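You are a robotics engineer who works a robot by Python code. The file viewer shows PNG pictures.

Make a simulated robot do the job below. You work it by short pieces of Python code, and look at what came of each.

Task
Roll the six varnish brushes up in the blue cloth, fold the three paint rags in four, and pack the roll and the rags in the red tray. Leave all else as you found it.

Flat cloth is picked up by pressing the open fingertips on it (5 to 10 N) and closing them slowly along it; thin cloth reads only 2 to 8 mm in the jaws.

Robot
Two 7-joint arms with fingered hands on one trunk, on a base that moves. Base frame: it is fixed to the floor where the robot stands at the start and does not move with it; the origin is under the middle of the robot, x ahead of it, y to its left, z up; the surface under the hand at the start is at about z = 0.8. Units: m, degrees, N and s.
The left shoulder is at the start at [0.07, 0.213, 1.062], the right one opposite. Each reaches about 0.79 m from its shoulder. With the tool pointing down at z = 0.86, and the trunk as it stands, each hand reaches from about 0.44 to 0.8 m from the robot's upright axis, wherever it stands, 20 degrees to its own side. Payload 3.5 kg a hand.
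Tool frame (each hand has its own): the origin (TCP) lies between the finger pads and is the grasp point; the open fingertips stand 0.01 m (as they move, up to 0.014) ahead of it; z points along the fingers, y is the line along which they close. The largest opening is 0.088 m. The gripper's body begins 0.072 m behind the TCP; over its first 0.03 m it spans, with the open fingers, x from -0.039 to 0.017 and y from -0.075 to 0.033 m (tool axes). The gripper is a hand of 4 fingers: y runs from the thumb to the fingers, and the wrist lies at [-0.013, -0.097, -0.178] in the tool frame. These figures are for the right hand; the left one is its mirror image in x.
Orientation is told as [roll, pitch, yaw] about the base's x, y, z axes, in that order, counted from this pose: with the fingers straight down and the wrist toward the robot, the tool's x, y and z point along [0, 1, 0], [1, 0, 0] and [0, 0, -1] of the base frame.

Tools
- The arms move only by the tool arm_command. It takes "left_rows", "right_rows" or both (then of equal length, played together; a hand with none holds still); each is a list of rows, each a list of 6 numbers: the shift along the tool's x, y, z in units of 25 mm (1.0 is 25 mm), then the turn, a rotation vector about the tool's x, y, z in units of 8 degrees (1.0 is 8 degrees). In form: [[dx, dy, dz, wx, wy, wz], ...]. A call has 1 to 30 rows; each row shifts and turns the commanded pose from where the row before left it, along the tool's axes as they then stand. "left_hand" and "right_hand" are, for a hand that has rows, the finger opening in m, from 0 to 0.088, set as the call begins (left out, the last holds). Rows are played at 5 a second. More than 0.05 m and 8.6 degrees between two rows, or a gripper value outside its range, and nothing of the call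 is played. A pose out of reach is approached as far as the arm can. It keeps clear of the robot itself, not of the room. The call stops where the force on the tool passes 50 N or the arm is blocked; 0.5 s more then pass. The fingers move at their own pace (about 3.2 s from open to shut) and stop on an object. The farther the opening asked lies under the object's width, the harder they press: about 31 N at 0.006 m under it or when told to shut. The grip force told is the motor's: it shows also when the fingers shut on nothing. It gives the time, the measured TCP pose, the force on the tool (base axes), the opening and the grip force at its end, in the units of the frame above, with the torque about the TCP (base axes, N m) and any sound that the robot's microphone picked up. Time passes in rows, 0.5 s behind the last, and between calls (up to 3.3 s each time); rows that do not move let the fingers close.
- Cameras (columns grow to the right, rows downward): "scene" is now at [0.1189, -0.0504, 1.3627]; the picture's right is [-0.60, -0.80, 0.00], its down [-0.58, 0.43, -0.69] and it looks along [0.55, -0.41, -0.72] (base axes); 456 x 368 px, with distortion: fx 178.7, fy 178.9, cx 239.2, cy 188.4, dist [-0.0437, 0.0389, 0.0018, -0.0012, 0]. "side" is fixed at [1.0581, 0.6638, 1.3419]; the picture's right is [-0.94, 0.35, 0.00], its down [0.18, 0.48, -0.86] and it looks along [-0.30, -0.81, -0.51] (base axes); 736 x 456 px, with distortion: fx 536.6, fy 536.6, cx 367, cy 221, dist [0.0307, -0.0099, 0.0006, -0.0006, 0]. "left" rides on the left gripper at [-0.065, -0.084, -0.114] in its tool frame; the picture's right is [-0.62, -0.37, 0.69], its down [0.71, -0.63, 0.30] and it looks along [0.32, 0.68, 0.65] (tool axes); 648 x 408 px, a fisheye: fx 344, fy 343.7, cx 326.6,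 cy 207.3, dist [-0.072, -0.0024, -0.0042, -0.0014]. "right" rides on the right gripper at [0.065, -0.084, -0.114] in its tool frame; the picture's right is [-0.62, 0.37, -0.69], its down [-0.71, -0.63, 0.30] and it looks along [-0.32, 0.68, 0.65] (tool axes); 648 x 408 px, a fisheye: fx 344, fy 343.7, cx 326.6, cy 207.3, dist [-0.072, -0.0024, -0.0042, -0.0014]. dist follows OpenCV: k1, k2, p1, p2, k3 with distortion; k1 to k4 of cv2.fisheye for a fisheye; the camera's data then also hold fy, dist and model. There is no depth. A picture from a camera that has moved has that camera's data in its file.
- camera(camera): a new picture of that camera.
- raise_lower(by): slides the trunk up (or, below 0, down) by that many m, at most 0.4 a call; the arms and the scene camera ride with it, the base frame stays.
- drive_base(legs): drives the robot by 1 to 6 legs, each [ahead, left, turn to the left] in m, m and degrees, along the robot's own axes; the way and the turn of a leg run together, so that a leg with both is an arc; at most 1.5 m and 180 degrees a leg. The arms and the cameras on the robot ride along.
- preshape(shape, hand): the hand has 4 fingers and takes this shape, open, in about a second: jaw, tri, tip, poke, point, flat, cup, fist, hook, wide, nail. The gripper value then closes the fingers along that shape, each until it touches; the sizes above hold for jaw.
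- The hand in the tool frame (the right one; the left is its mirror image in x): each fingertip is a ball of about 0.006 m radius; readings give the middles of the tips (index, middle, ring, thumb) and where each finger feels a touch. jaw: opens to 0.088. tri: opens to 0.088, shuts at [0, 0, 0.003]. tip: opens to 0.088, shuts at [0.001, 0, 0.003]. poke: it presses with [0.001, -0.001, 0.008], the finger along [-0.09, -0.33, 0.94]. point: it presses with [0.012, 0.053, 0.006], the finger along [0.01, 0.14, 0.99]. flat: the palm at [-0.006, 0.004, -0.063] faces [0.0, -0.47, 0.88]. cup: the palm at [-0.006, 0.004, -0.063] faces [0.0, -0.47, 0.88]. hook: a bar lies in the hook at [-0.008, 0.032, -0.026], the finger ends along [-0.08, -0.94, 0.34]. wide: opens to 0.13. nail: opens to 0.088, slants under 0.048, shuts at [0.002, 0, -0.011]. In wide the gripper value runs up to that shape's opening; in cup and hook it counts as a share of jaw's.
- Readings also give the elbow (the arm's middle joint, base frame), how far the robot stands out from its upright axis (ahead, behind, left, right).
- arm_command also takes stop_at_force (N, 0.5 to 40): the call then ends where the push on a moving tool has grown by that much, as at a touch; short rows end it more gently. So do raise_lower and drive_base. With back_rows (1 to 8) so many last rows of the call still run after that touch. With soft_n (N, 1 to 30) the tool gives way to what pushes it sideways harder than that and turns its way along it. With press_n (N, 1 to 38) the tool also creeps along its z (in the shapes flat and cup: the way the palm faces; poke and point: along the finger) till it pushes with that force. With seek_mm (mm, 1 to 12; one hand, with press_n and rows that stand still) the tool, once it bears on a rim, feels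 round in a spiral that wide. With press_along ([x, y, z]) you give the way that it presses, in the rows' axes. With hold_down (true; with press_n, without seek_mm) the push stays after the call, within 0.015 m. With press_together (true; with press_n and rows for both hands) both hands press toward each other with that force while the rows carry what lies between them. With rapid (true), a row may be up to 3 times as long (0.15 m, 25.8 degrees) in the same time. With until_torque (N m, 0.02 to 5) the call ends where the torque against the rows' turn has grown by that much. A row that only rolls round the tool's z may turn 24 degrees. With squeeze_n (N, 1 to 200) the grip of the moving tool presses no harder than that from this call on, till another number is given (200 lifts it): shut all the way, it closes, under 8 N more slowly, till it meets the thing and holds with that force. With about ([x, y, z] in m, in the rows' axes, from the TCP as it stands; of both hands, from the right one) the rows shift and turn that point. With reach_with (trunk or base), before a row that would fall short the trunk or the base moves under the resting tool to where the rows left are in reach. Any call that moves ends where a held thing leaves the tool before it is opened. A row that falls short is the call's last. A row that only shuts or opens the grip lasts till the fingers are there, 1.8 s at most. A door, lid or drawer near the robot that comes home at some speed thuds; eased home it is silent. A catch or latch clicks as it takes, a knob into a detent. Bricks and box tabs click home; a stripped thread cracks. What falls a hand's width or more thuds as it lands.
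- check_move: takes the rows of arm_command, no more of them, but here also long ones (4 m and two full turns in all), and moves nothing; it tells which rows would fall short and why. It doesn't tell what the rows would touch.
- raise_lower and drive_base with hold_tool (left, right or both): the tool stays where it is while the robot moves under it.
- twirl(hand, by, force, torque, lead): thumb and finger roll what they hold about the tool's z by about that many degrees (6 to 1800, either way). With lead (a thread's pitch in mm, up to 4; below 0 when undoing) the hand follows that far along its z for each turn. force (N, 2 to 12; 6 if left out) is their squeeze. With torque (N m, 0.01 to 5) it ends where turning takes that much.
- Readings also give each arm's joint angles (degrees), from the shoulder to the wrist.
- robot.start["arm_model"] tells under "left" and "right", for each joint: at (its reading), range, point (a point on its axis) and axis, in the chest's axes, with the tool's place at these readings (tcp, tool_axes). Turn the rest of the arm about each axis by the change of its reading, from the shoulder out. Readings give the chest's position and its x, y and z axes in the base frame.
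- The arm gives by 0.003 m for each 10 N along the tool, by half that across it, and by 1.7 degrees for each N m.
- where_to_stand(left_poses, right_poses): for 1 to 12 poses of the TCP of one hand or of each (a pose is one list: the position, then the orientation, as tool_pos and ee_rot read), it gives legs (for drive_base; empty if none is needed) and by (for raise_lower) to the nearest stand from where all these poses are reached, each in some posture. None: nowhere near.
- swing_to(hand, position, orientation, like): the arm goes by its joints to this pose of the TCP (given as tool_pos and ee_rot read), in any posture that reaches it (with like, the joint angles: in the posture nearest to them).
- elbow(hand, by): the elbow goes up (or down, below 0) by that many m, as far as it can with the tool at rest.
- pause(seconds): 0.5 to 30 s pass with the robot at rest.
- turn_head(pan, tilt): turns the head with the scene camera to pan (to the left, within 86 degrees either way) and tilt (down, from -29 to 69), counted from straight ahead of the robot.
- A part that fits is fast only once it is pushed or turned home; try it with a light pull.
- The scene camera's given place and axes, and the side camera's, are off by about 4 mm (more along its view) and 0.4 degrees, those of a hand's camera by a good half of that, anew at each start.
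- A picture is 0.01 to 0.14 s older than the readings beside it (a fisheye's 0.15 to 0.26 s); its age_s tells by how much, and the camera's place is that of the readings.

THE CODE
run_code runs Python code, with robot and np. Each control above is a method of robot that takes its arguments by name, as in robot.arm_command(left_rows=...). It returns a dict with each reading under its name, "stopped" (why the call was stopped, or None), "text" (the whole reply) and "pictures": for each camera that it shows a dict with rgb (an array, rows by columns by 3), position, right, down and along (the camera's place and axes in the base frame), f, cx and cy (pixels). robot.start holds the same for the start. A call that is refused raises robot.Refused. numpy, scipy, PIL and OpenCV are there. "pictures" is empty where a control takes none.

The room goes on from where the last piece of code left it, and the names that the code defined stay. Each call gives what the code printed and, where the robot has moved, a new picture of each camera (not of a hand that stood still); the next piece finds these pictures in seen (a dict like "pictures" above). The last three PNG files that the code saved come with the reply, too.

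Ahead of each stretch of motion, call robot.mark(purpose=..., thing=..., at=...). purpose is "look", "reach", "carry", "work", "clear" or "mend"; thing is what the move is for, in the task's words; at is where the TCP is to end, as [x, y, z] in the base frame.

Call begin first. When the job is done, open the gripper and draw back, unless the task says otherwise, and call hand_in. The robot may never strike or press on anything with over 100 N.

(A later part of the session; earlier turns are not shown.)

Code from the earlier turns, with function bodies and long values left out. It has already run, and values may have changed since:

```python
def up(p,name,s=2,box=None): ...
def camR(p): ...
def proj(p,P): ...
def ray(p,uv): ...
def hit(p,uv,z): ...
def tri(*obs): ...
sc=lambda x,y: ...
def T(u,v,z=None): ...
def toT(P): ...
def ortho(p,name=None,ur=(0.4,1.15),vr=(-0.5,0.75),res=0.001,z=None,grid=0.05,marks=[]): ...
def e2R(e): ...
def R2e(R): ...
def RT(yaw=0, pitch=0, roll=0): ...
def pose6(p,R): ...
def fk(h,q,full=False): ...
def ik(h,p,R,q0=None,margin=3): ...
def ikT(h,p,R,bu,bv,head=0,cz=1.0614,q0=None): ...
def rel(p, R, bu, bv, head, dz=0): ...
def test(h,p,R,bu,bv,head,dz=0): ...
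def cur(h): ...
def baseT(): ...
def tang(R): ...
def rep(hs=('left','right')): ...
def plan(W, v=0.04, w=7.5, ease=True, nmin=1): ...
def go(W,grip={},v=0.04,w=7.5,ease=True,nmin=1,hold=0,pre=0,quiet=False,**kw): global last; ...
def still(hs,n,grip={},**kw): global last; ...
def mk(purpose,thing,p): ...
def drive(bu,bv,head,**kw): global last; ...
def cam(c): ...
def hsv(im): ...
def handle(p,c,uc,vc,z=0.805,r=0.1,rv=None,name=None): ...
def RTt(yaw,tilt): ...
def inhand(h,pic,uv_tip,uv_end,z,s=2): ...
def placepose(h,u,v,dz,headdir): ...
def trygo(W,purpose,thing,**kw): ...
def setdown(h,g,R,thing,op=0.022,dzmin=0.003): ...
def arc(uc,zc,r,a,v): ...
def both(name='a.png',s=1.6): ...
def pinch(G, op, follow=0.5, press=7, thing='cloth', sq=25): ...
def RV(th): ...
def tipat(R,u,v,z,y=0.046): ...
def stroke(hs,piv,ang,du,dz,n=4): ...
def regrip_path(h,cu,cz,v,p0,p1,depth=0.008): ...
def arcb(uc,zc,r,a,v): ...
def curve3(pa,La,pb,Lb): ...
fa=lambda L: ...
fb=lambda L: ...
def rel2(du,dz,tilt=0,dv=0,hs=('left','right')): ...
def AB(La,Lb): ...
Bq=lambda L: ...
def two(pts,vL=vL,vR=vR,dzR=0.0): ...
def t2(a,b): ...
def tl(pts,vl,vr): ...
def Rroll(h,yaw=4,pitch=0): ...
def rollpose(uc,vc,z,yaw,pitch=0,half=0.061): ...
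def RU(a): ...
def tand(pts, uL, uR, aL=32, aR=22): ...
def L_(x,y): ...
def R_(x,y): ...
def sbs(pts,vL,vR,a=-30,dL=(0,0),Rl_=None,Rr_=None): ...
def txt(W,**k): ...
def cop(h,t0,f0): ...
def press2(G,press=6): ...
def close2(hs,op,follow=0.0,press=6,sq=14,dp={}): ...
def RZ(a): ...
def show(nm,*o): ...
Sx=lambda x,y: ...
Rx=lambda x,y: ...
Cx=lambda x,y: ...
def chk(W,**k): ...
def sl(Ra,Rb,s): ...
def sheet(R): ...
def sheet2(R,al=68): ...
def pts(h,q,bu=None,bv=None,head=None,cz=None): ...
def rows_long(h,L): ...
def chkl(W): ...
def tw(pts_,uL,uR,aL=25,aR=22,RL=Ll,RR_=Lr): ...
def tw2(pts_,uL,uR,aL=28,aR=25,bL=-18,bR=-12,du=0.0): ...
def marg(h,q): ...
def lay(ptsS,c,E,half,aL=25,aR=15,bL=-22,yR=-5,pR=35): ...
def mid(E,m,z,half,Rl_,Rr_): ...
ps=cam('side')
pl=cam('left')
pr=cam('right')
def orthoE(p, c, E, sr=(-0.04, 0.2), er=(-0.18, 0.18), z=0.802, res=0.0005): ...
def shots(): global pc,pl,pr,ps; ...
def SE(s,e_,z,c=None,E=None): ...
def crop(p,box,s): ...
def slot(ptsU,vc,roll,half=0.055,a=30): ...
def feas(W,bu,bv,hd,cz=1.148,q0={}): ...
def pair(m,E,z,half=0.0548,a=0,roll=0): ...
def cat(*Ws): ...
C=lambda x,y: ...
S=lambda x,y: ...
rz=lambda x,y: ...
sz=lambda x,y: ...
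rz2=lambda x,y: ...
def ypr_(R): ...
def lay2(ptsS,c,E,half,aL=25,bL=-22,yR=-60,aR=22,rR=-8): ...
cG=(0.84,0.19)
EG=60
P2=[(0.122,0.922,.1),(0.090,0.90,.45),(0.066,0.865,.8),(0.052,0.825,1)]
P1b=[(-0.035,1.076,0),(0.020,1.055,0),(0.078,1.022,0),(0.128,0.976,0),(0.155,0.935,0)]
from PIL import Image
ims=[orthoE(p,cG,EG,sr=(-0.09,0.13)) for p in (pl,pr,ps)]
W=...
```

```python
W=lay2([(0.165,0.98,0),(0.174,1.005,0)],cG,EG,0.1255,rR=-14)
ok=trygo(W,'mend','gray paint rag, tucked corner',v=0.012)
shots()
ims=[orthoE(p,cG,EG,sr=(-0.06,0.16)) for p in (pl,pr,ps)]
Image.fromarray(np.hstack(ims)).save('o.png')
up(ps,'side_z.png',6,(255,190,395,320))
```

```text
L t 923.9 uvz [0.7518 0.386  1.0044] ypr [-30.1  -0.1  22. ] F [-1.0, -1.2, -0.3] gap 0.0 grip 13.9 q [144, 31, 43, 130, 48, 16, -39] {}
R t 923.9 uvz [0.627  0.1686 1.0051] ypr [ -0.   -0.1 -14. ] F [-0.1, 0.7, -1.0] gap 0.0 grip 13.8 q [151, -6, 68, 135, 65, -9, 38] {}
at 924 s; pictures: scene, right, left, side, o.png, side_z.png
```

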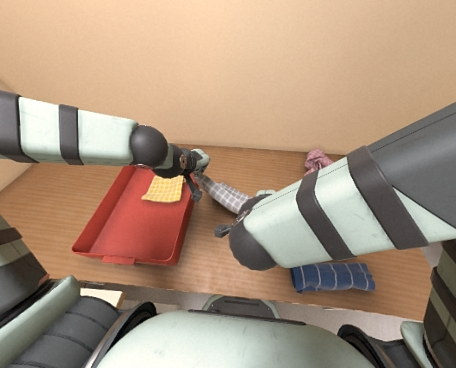

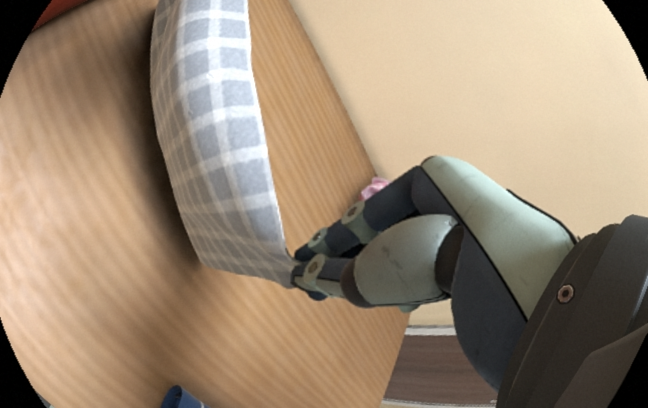

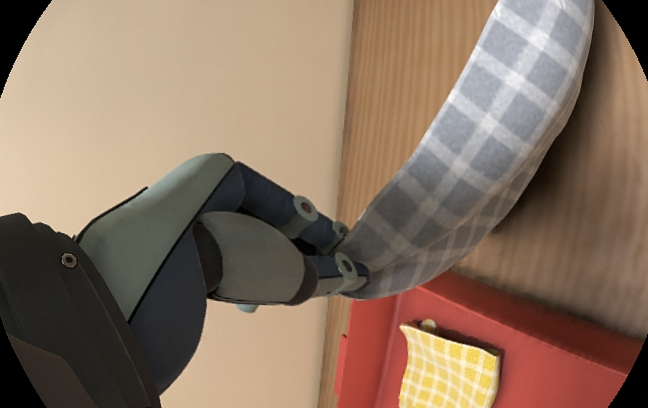

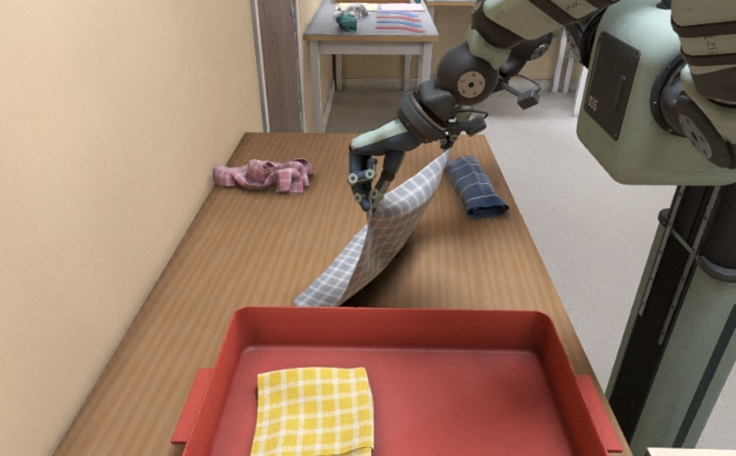

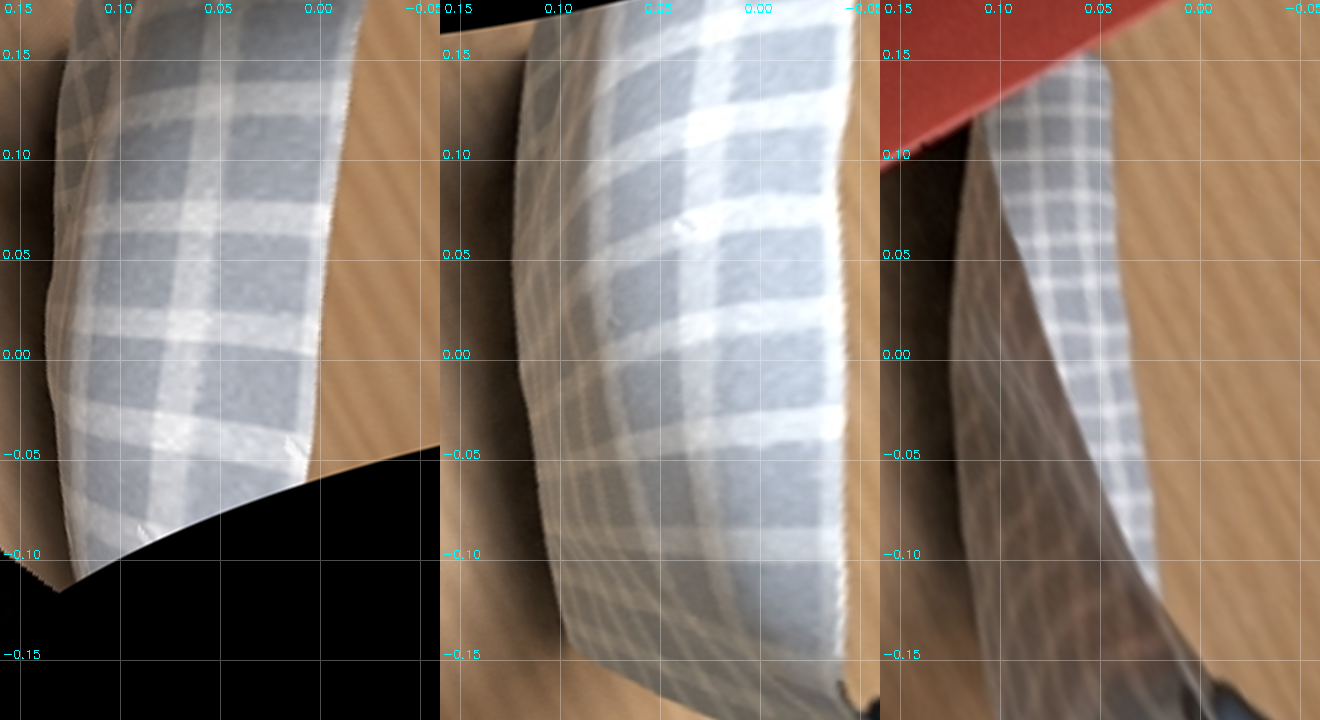

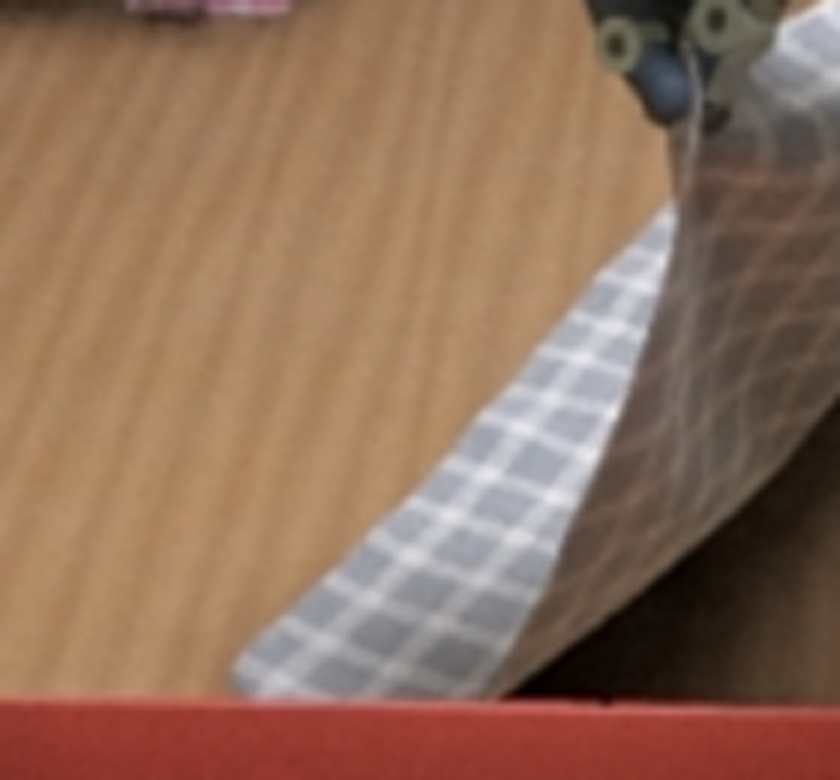

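```python
cG=tuple(toT(SE(0.0255,0.014,0.8))[:2]);EG=65.0;print(cG)
W=lay2([(0.156,0.97,0),(0.155,0.935,0)],cG,EG,0.1255,rR=-14)
print(chkl(cat(W,lay2(P2,cG,EG,0.1255,rR=-14))))
ok=trygo(W,'work','gray paint rag, first fold',v=0.014)
shots()
ims=[orthoE(p,cG,EG,sr=(-0.06,0.16)) for p in (pl,pr,ps)]
Image.fromarray(np.hstack(ims)).save('o.png')
```

```text
(np.float64(0.8249163522034969), np.float64(0.2148743556529822))
(True, '')
L t 925.9 uvz [0.7376 0.3944 0.9345] ypr [-24.9   0.3  21.9] F [-1.3, -1.2, -0.1] gap 0.0 grip 13.7 q [134, 27, 40, 133, 49, 30, -29] {}
R t 925.9 uvz [0.6312 0.1661 0.9346] ypr [  4.5  -0.2 -14.3] F [0.2, 0.8, -0.3] gap 0.0 grip 14.0 q [140, -13, 61, 136, 64, 7, 42] {}
at 926 s; pictures: scene, right, left, side, o.png
```

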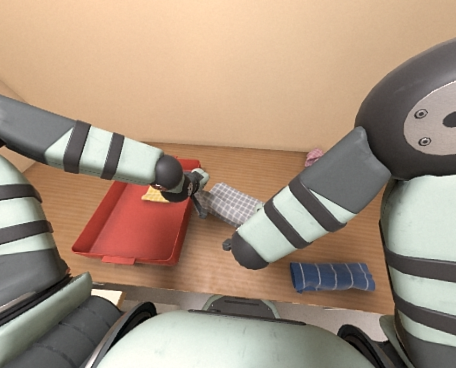

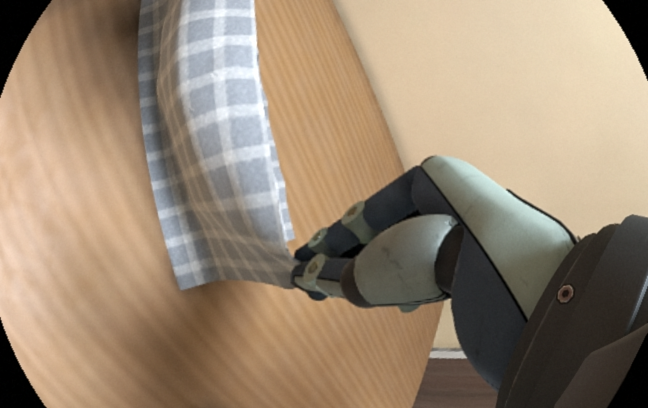

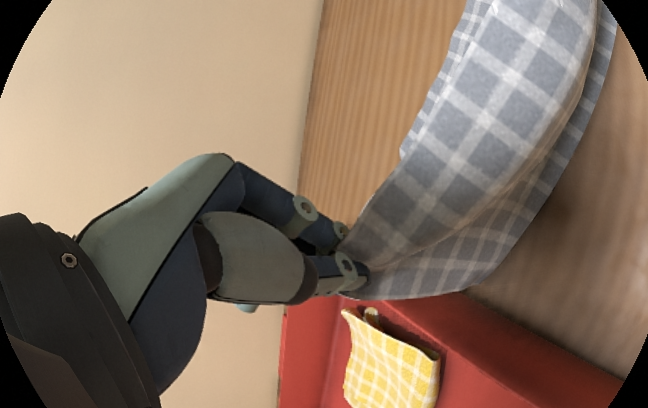

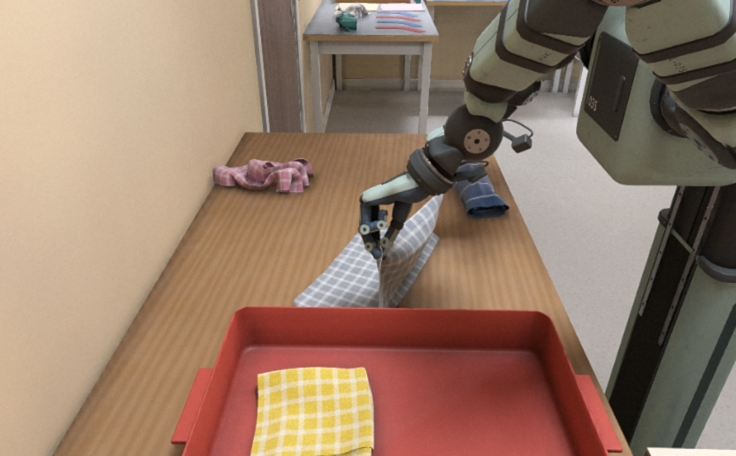

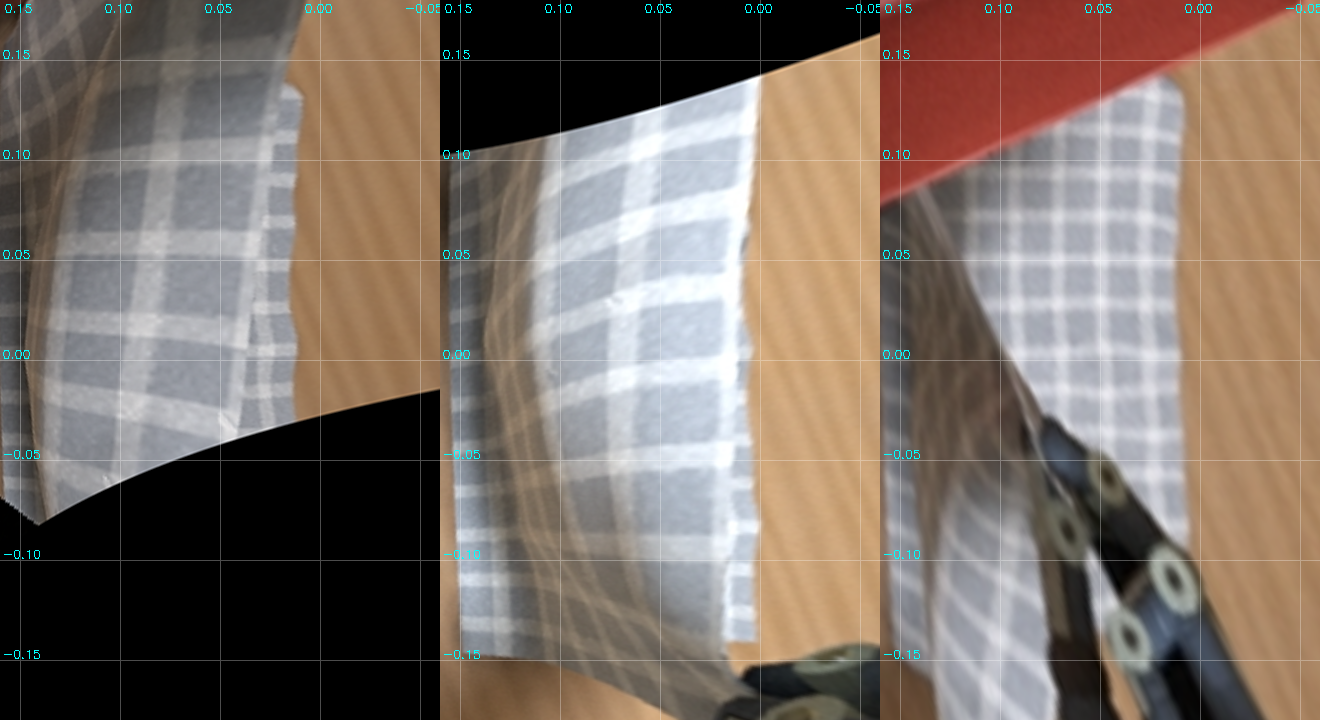

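```python
P2=[(0.124,0.924,.1),(0.092,0.90,.45),(0.066,0.865,.8),(0.051,0.826,1)]
W=lay2(P2,cG,EG,0.1255,rR=-14)
ok=trygo(W,'work','gray paint rag, first fold',v=0.014)
shots();both()
ims=[orthoE(p,cG,EG,sr=(-0.04,0.19),z=0.804) for p in (pl,pr,ps)]
Image.fromarray(np.hstack(ims)).save('o.png')
```

```text
L t 929.2 uvz [0.8313 0.349  0.8266] ypr [-24.7 -25.   22.2] F [-0.9, -1.6, -0.7] gap 0.0 grip 14.3 q [109, 1, 37, 78, 47, -6, -48] {}
R t 929.2 uvz [0.726  0.1231 0.8259] ypr [  5.1 -21.9 -14. ] F [0.0, 0.9, 0.1] gap 0.0 grip 14.1 q [117, -1, 38, 103, 47, -1, -4] {}
at 929 s; pictures: scene, right, left, side, a.png, o.png
```

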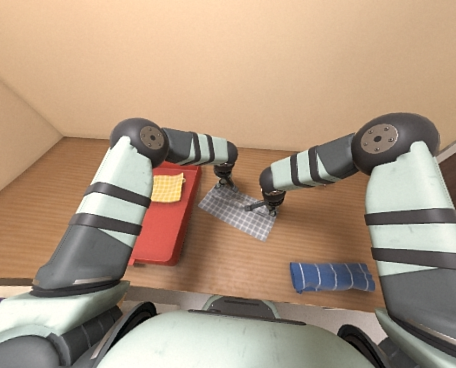

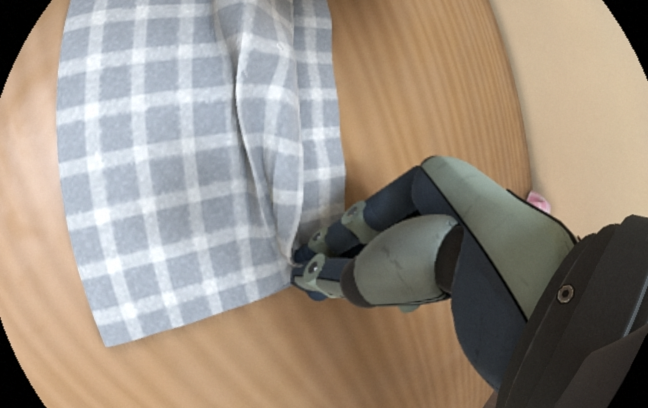

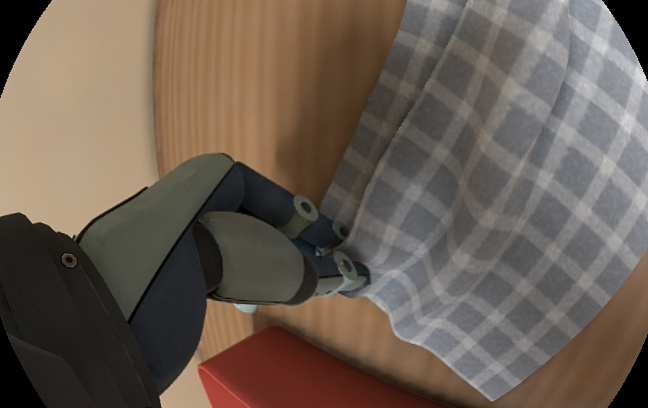

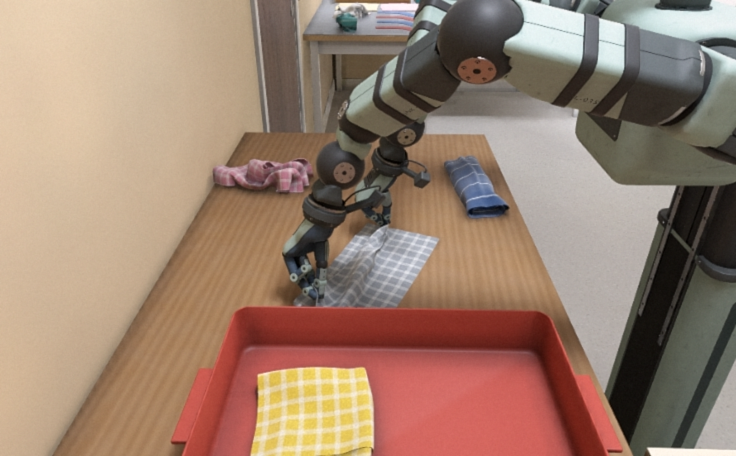

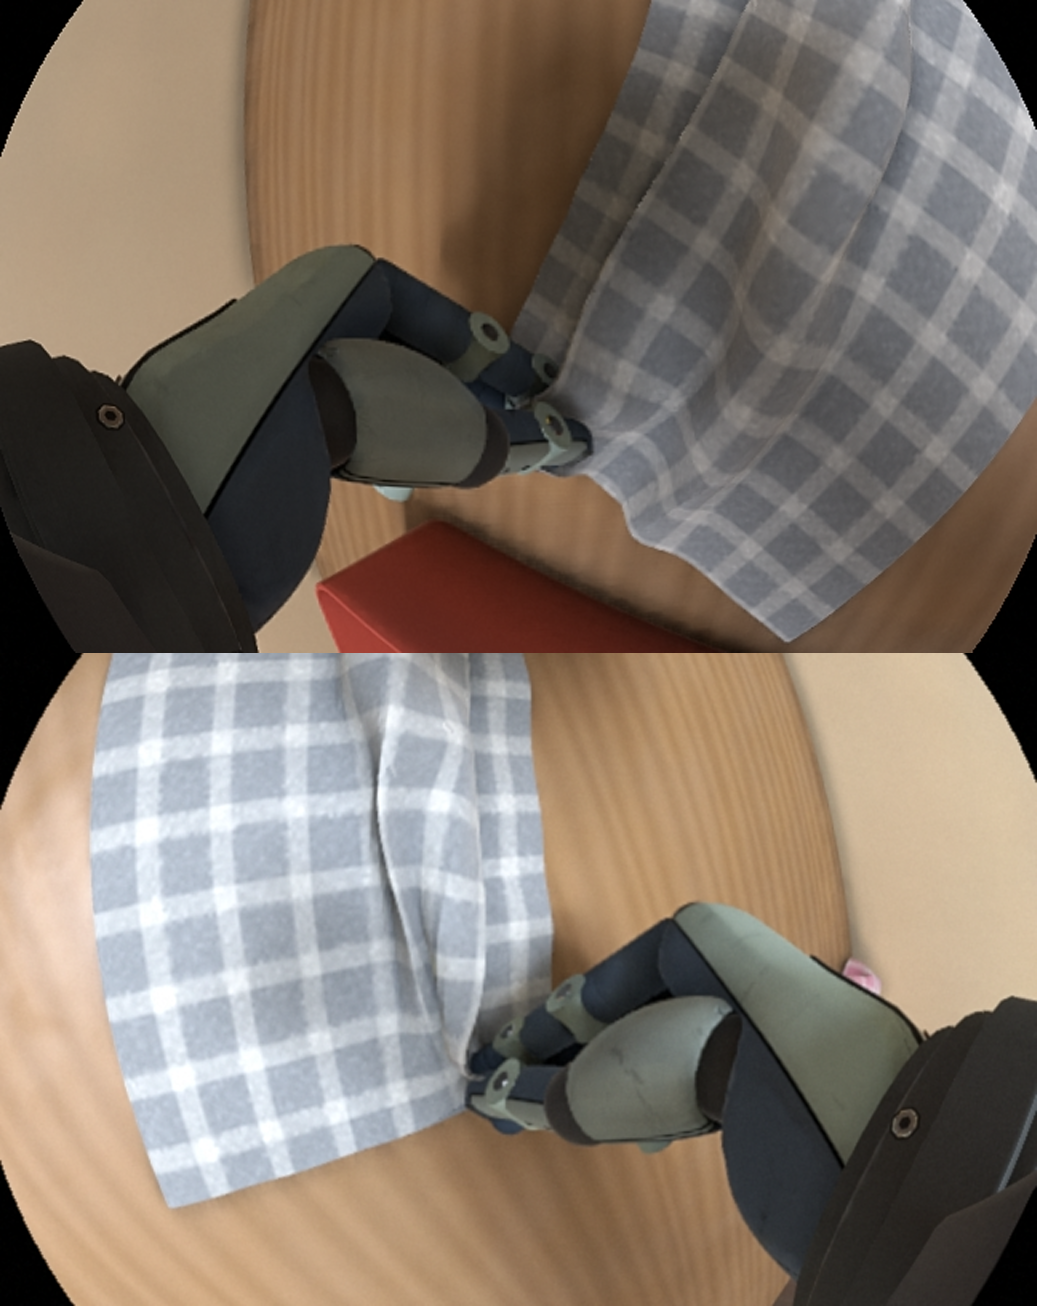

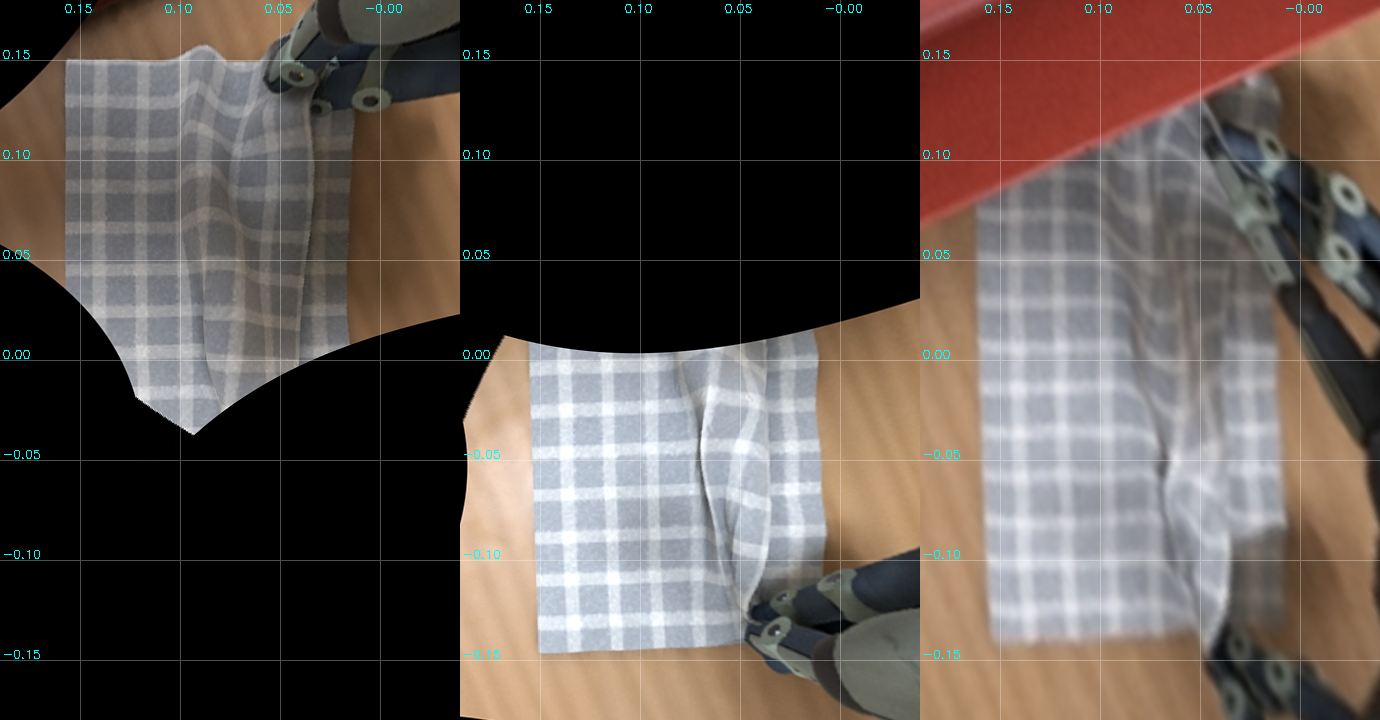

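```python
def arc(s0,r,angs,z0=0.804): return [(s0+r*np.cos(np.radians(a)),z0+r*np.sin(np.radians(a))) for a in angs]
PB=[(0.078,0.885,0.9),(0.125,0.924,0.7),(0.168,0.928,0.6),(0.200,0.912,0.6),(0.212,0.897,0.6)]
W=lay2(PB,cG,EG,0.1255,rR=-14);print(chkl(W))
for a,b in zip(W['left'],W['right']): print(toT(a[0]).round(3),toT(b[0]).round(3))
up(pl,'l_z.png',3,(330,150,648,408))
```

```text
(True, '')
[0.807 0.362 0.885] [0.701 0.134 0.885]
[0.765 0.381 0.924] [0.659 0.154 0.924]
[0.726 0.4   0.928] [0.62  0.172 0.928]
[0.697 0.413 0.912] [0.591 0.186 0.912]
[0.686 0.418 0.897] [0.58  0.191 0.897]
at 929 s; pictures: scene, side, l_z.png
```

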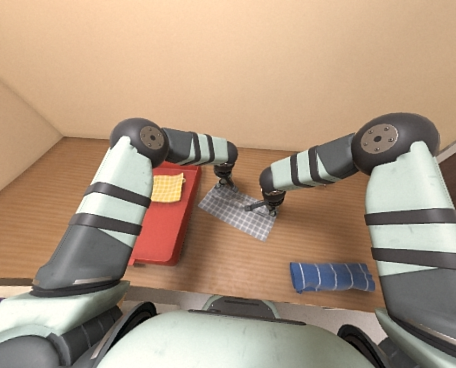

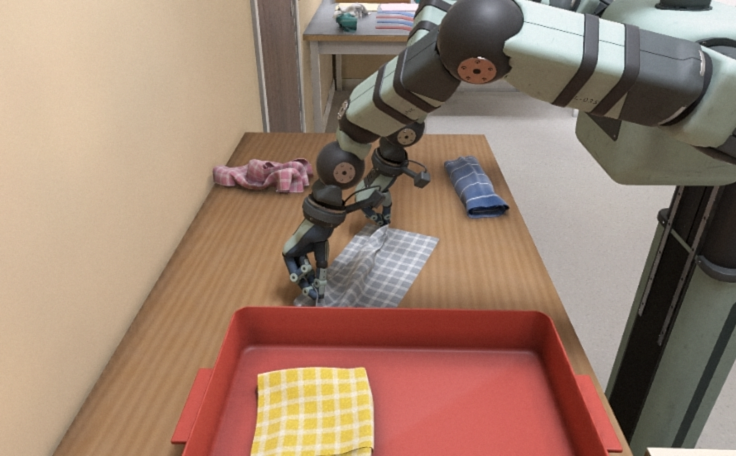

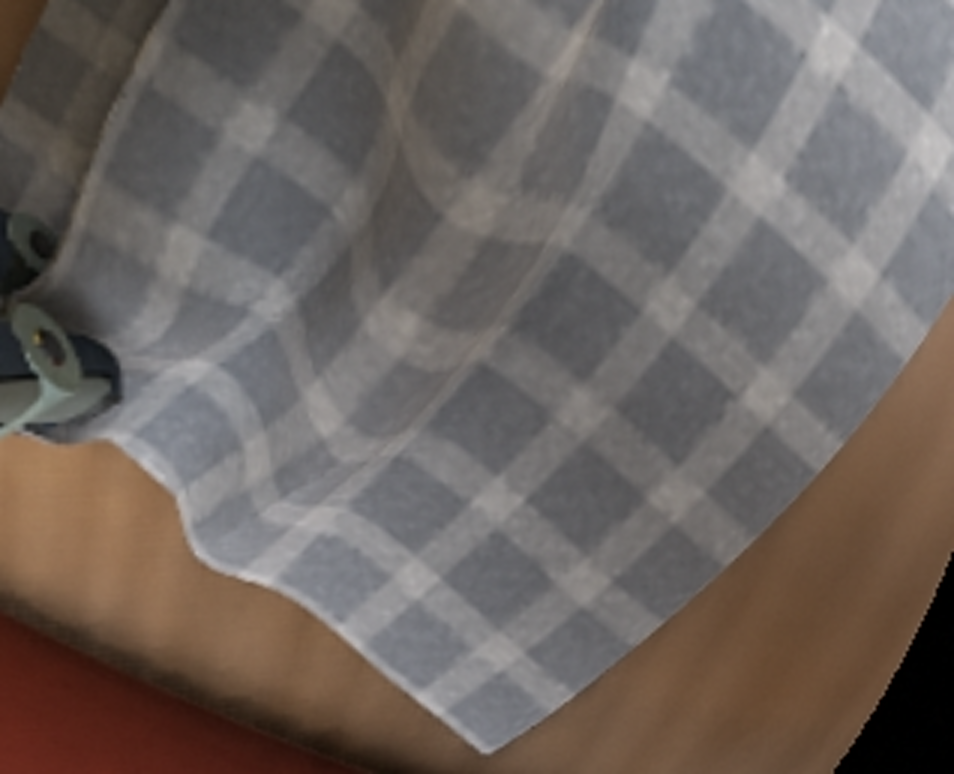

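```python
PB=[(0.076,0.885,0.9),(0.122,0.926,0.7),(0.168,0.932,0.6),(0.203,0.915,0.6)]
W=lay2(PB,cG,EG,0.1255,rR=-14)
ok=trygo(W,'mend','gray paint rag, first fold',v=0.016)
shots();both()
ims=[orthoE(p,cG,EG,sr=(-0.02,0.21),z=0.803) for p in (pl,pr,ps)]
Image.fromarray(np.hstack(ims)).save('o.png')
up(ps,'side_z.png',5,(290,180,480,320))
```

```text
L t 932.5 uvz [0.6943 0.4157 0.9152] ypr [-25.1 -15.2  21.8] F [-1.1, -1.6, -0.3] gap 0.0 grip 14.4 q [134, 26, 40, 132, 53, 16, -32] {}
R t 932.5 uvz [0.5873 0.1866 0.9154] ypr [  5.2 -13.4 -13.7] F [0.4, 1.1, 0.2] gap 0.0 grip 13.7 q [137, -12, 64, 133, 59, -3, 36] {}
at 933 s; pictures: scene, right, left, side, a.png, o.png, side_z.png
```

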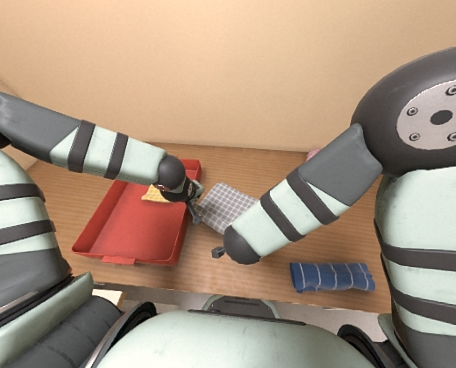

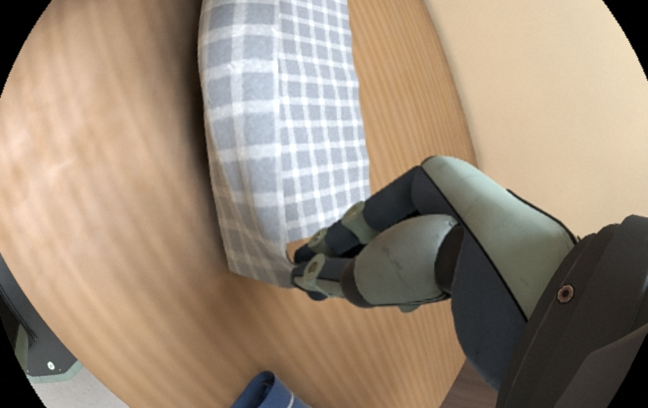

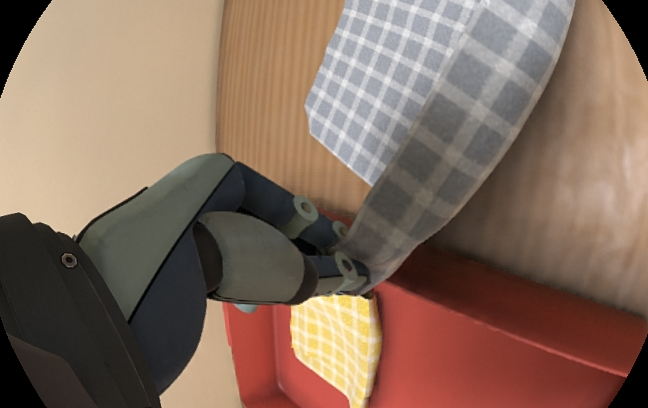

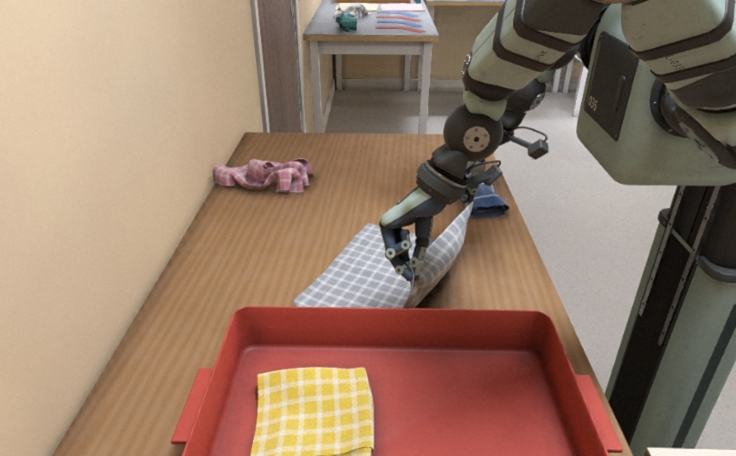

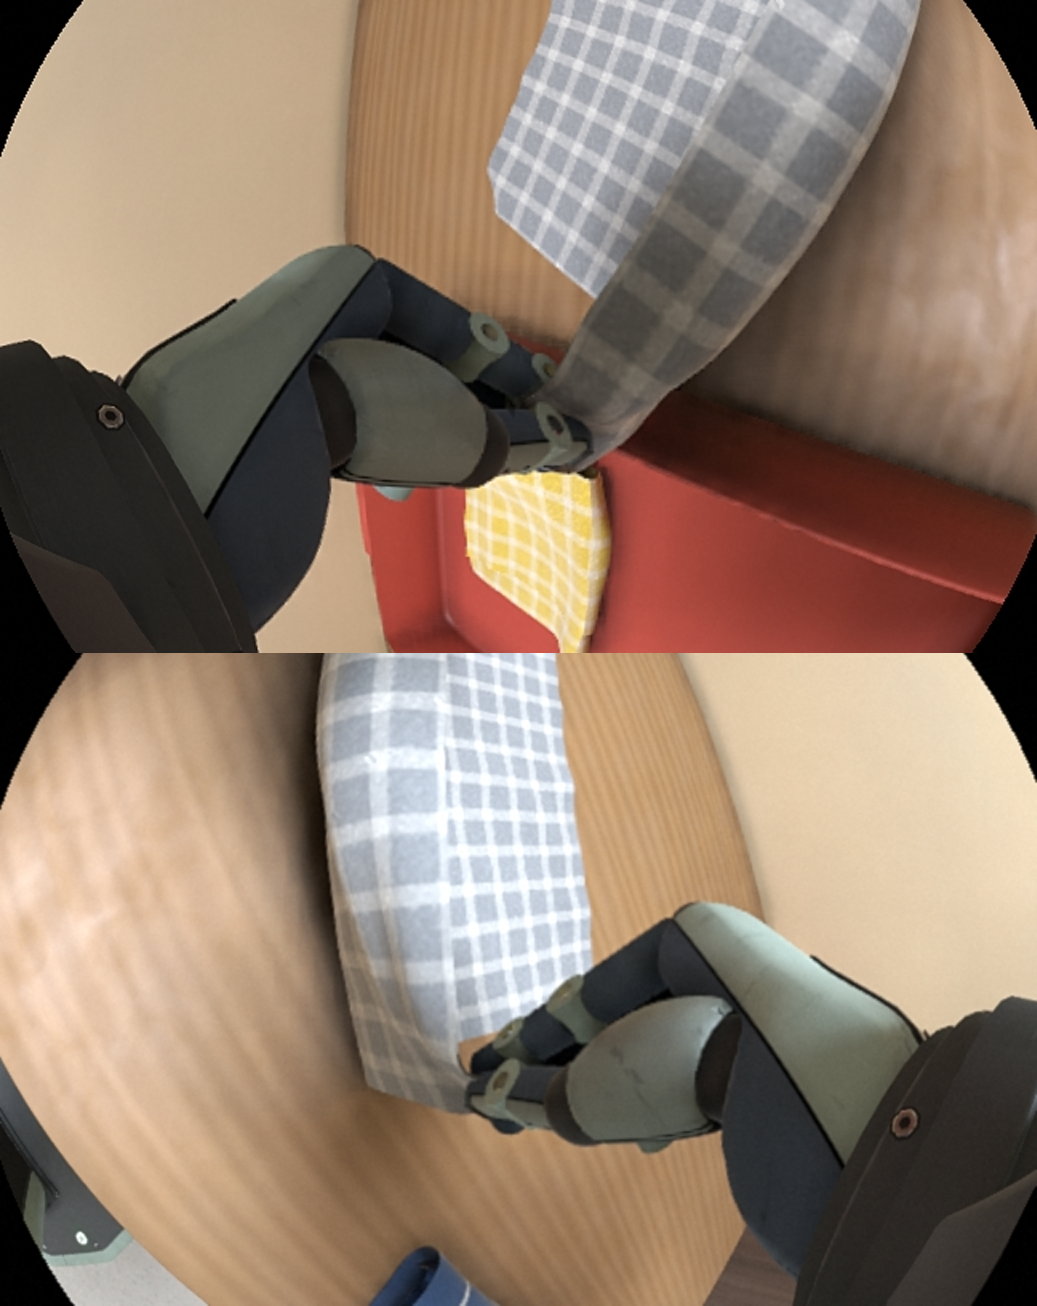

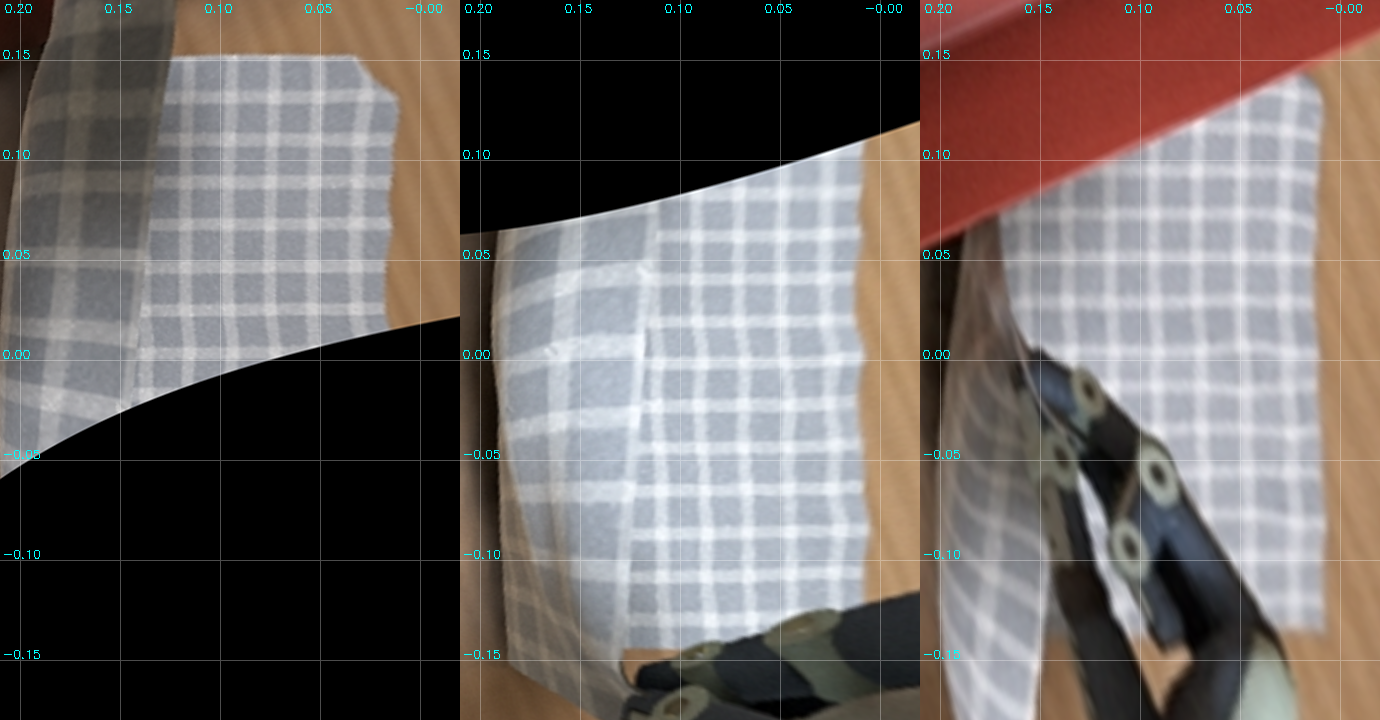

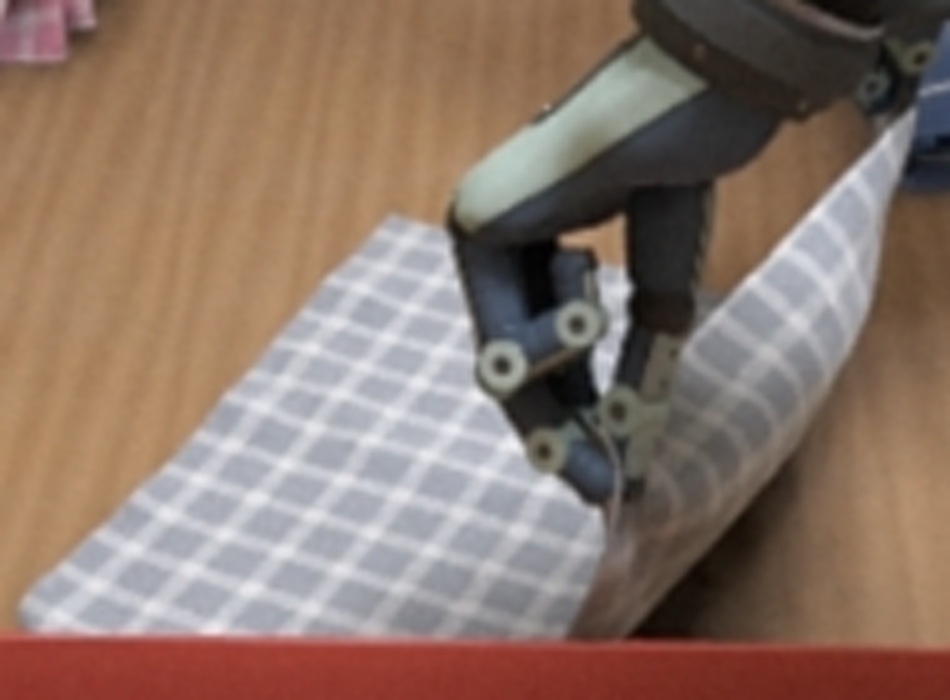

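```python
P2=[(0.160,0.929,.6),(0.122,0.922,.65),(0.090,0.899,.75),(0.065,0.864,.9),(0.050,0.826,1)]
W=lay2(P2,cG,EG,0.1255,rR=-14)
ok=trygo(W,'work','gray paint rag, first fold',v=0.015)
shots();both()
ims=[orthoE(p,cG,EG,sr=(-0.04,0.19),z=0.804) for p in (pl,pr,ps)]
Image.fromarray(np.hstack(ims)).save('o.png')
up(ps,'side_z.png',5,(280,190,470,320))
```

```text
L t 936.4 uvz [0.8342 0.3491 0.8258] ypr [-24.9 -24.8  22. ] F [-1.2, -1.4, -0.6] gap 0.0 grip 13.6 q [108, 2, 38, 77, 48, -6, -49] {}
R t 936.4 uvz [0.7272 0.1215 0.8264] ypr [  5.  -21.7 -14.3] F [0.0, 0.9, 0.2] gap 0.0 grip 14.2 q [117, -1, 39, 103, 48, -1, -4] {}
at 937 s; pictures: scene, right, left, side, a.png, o.png, side_z.png
```

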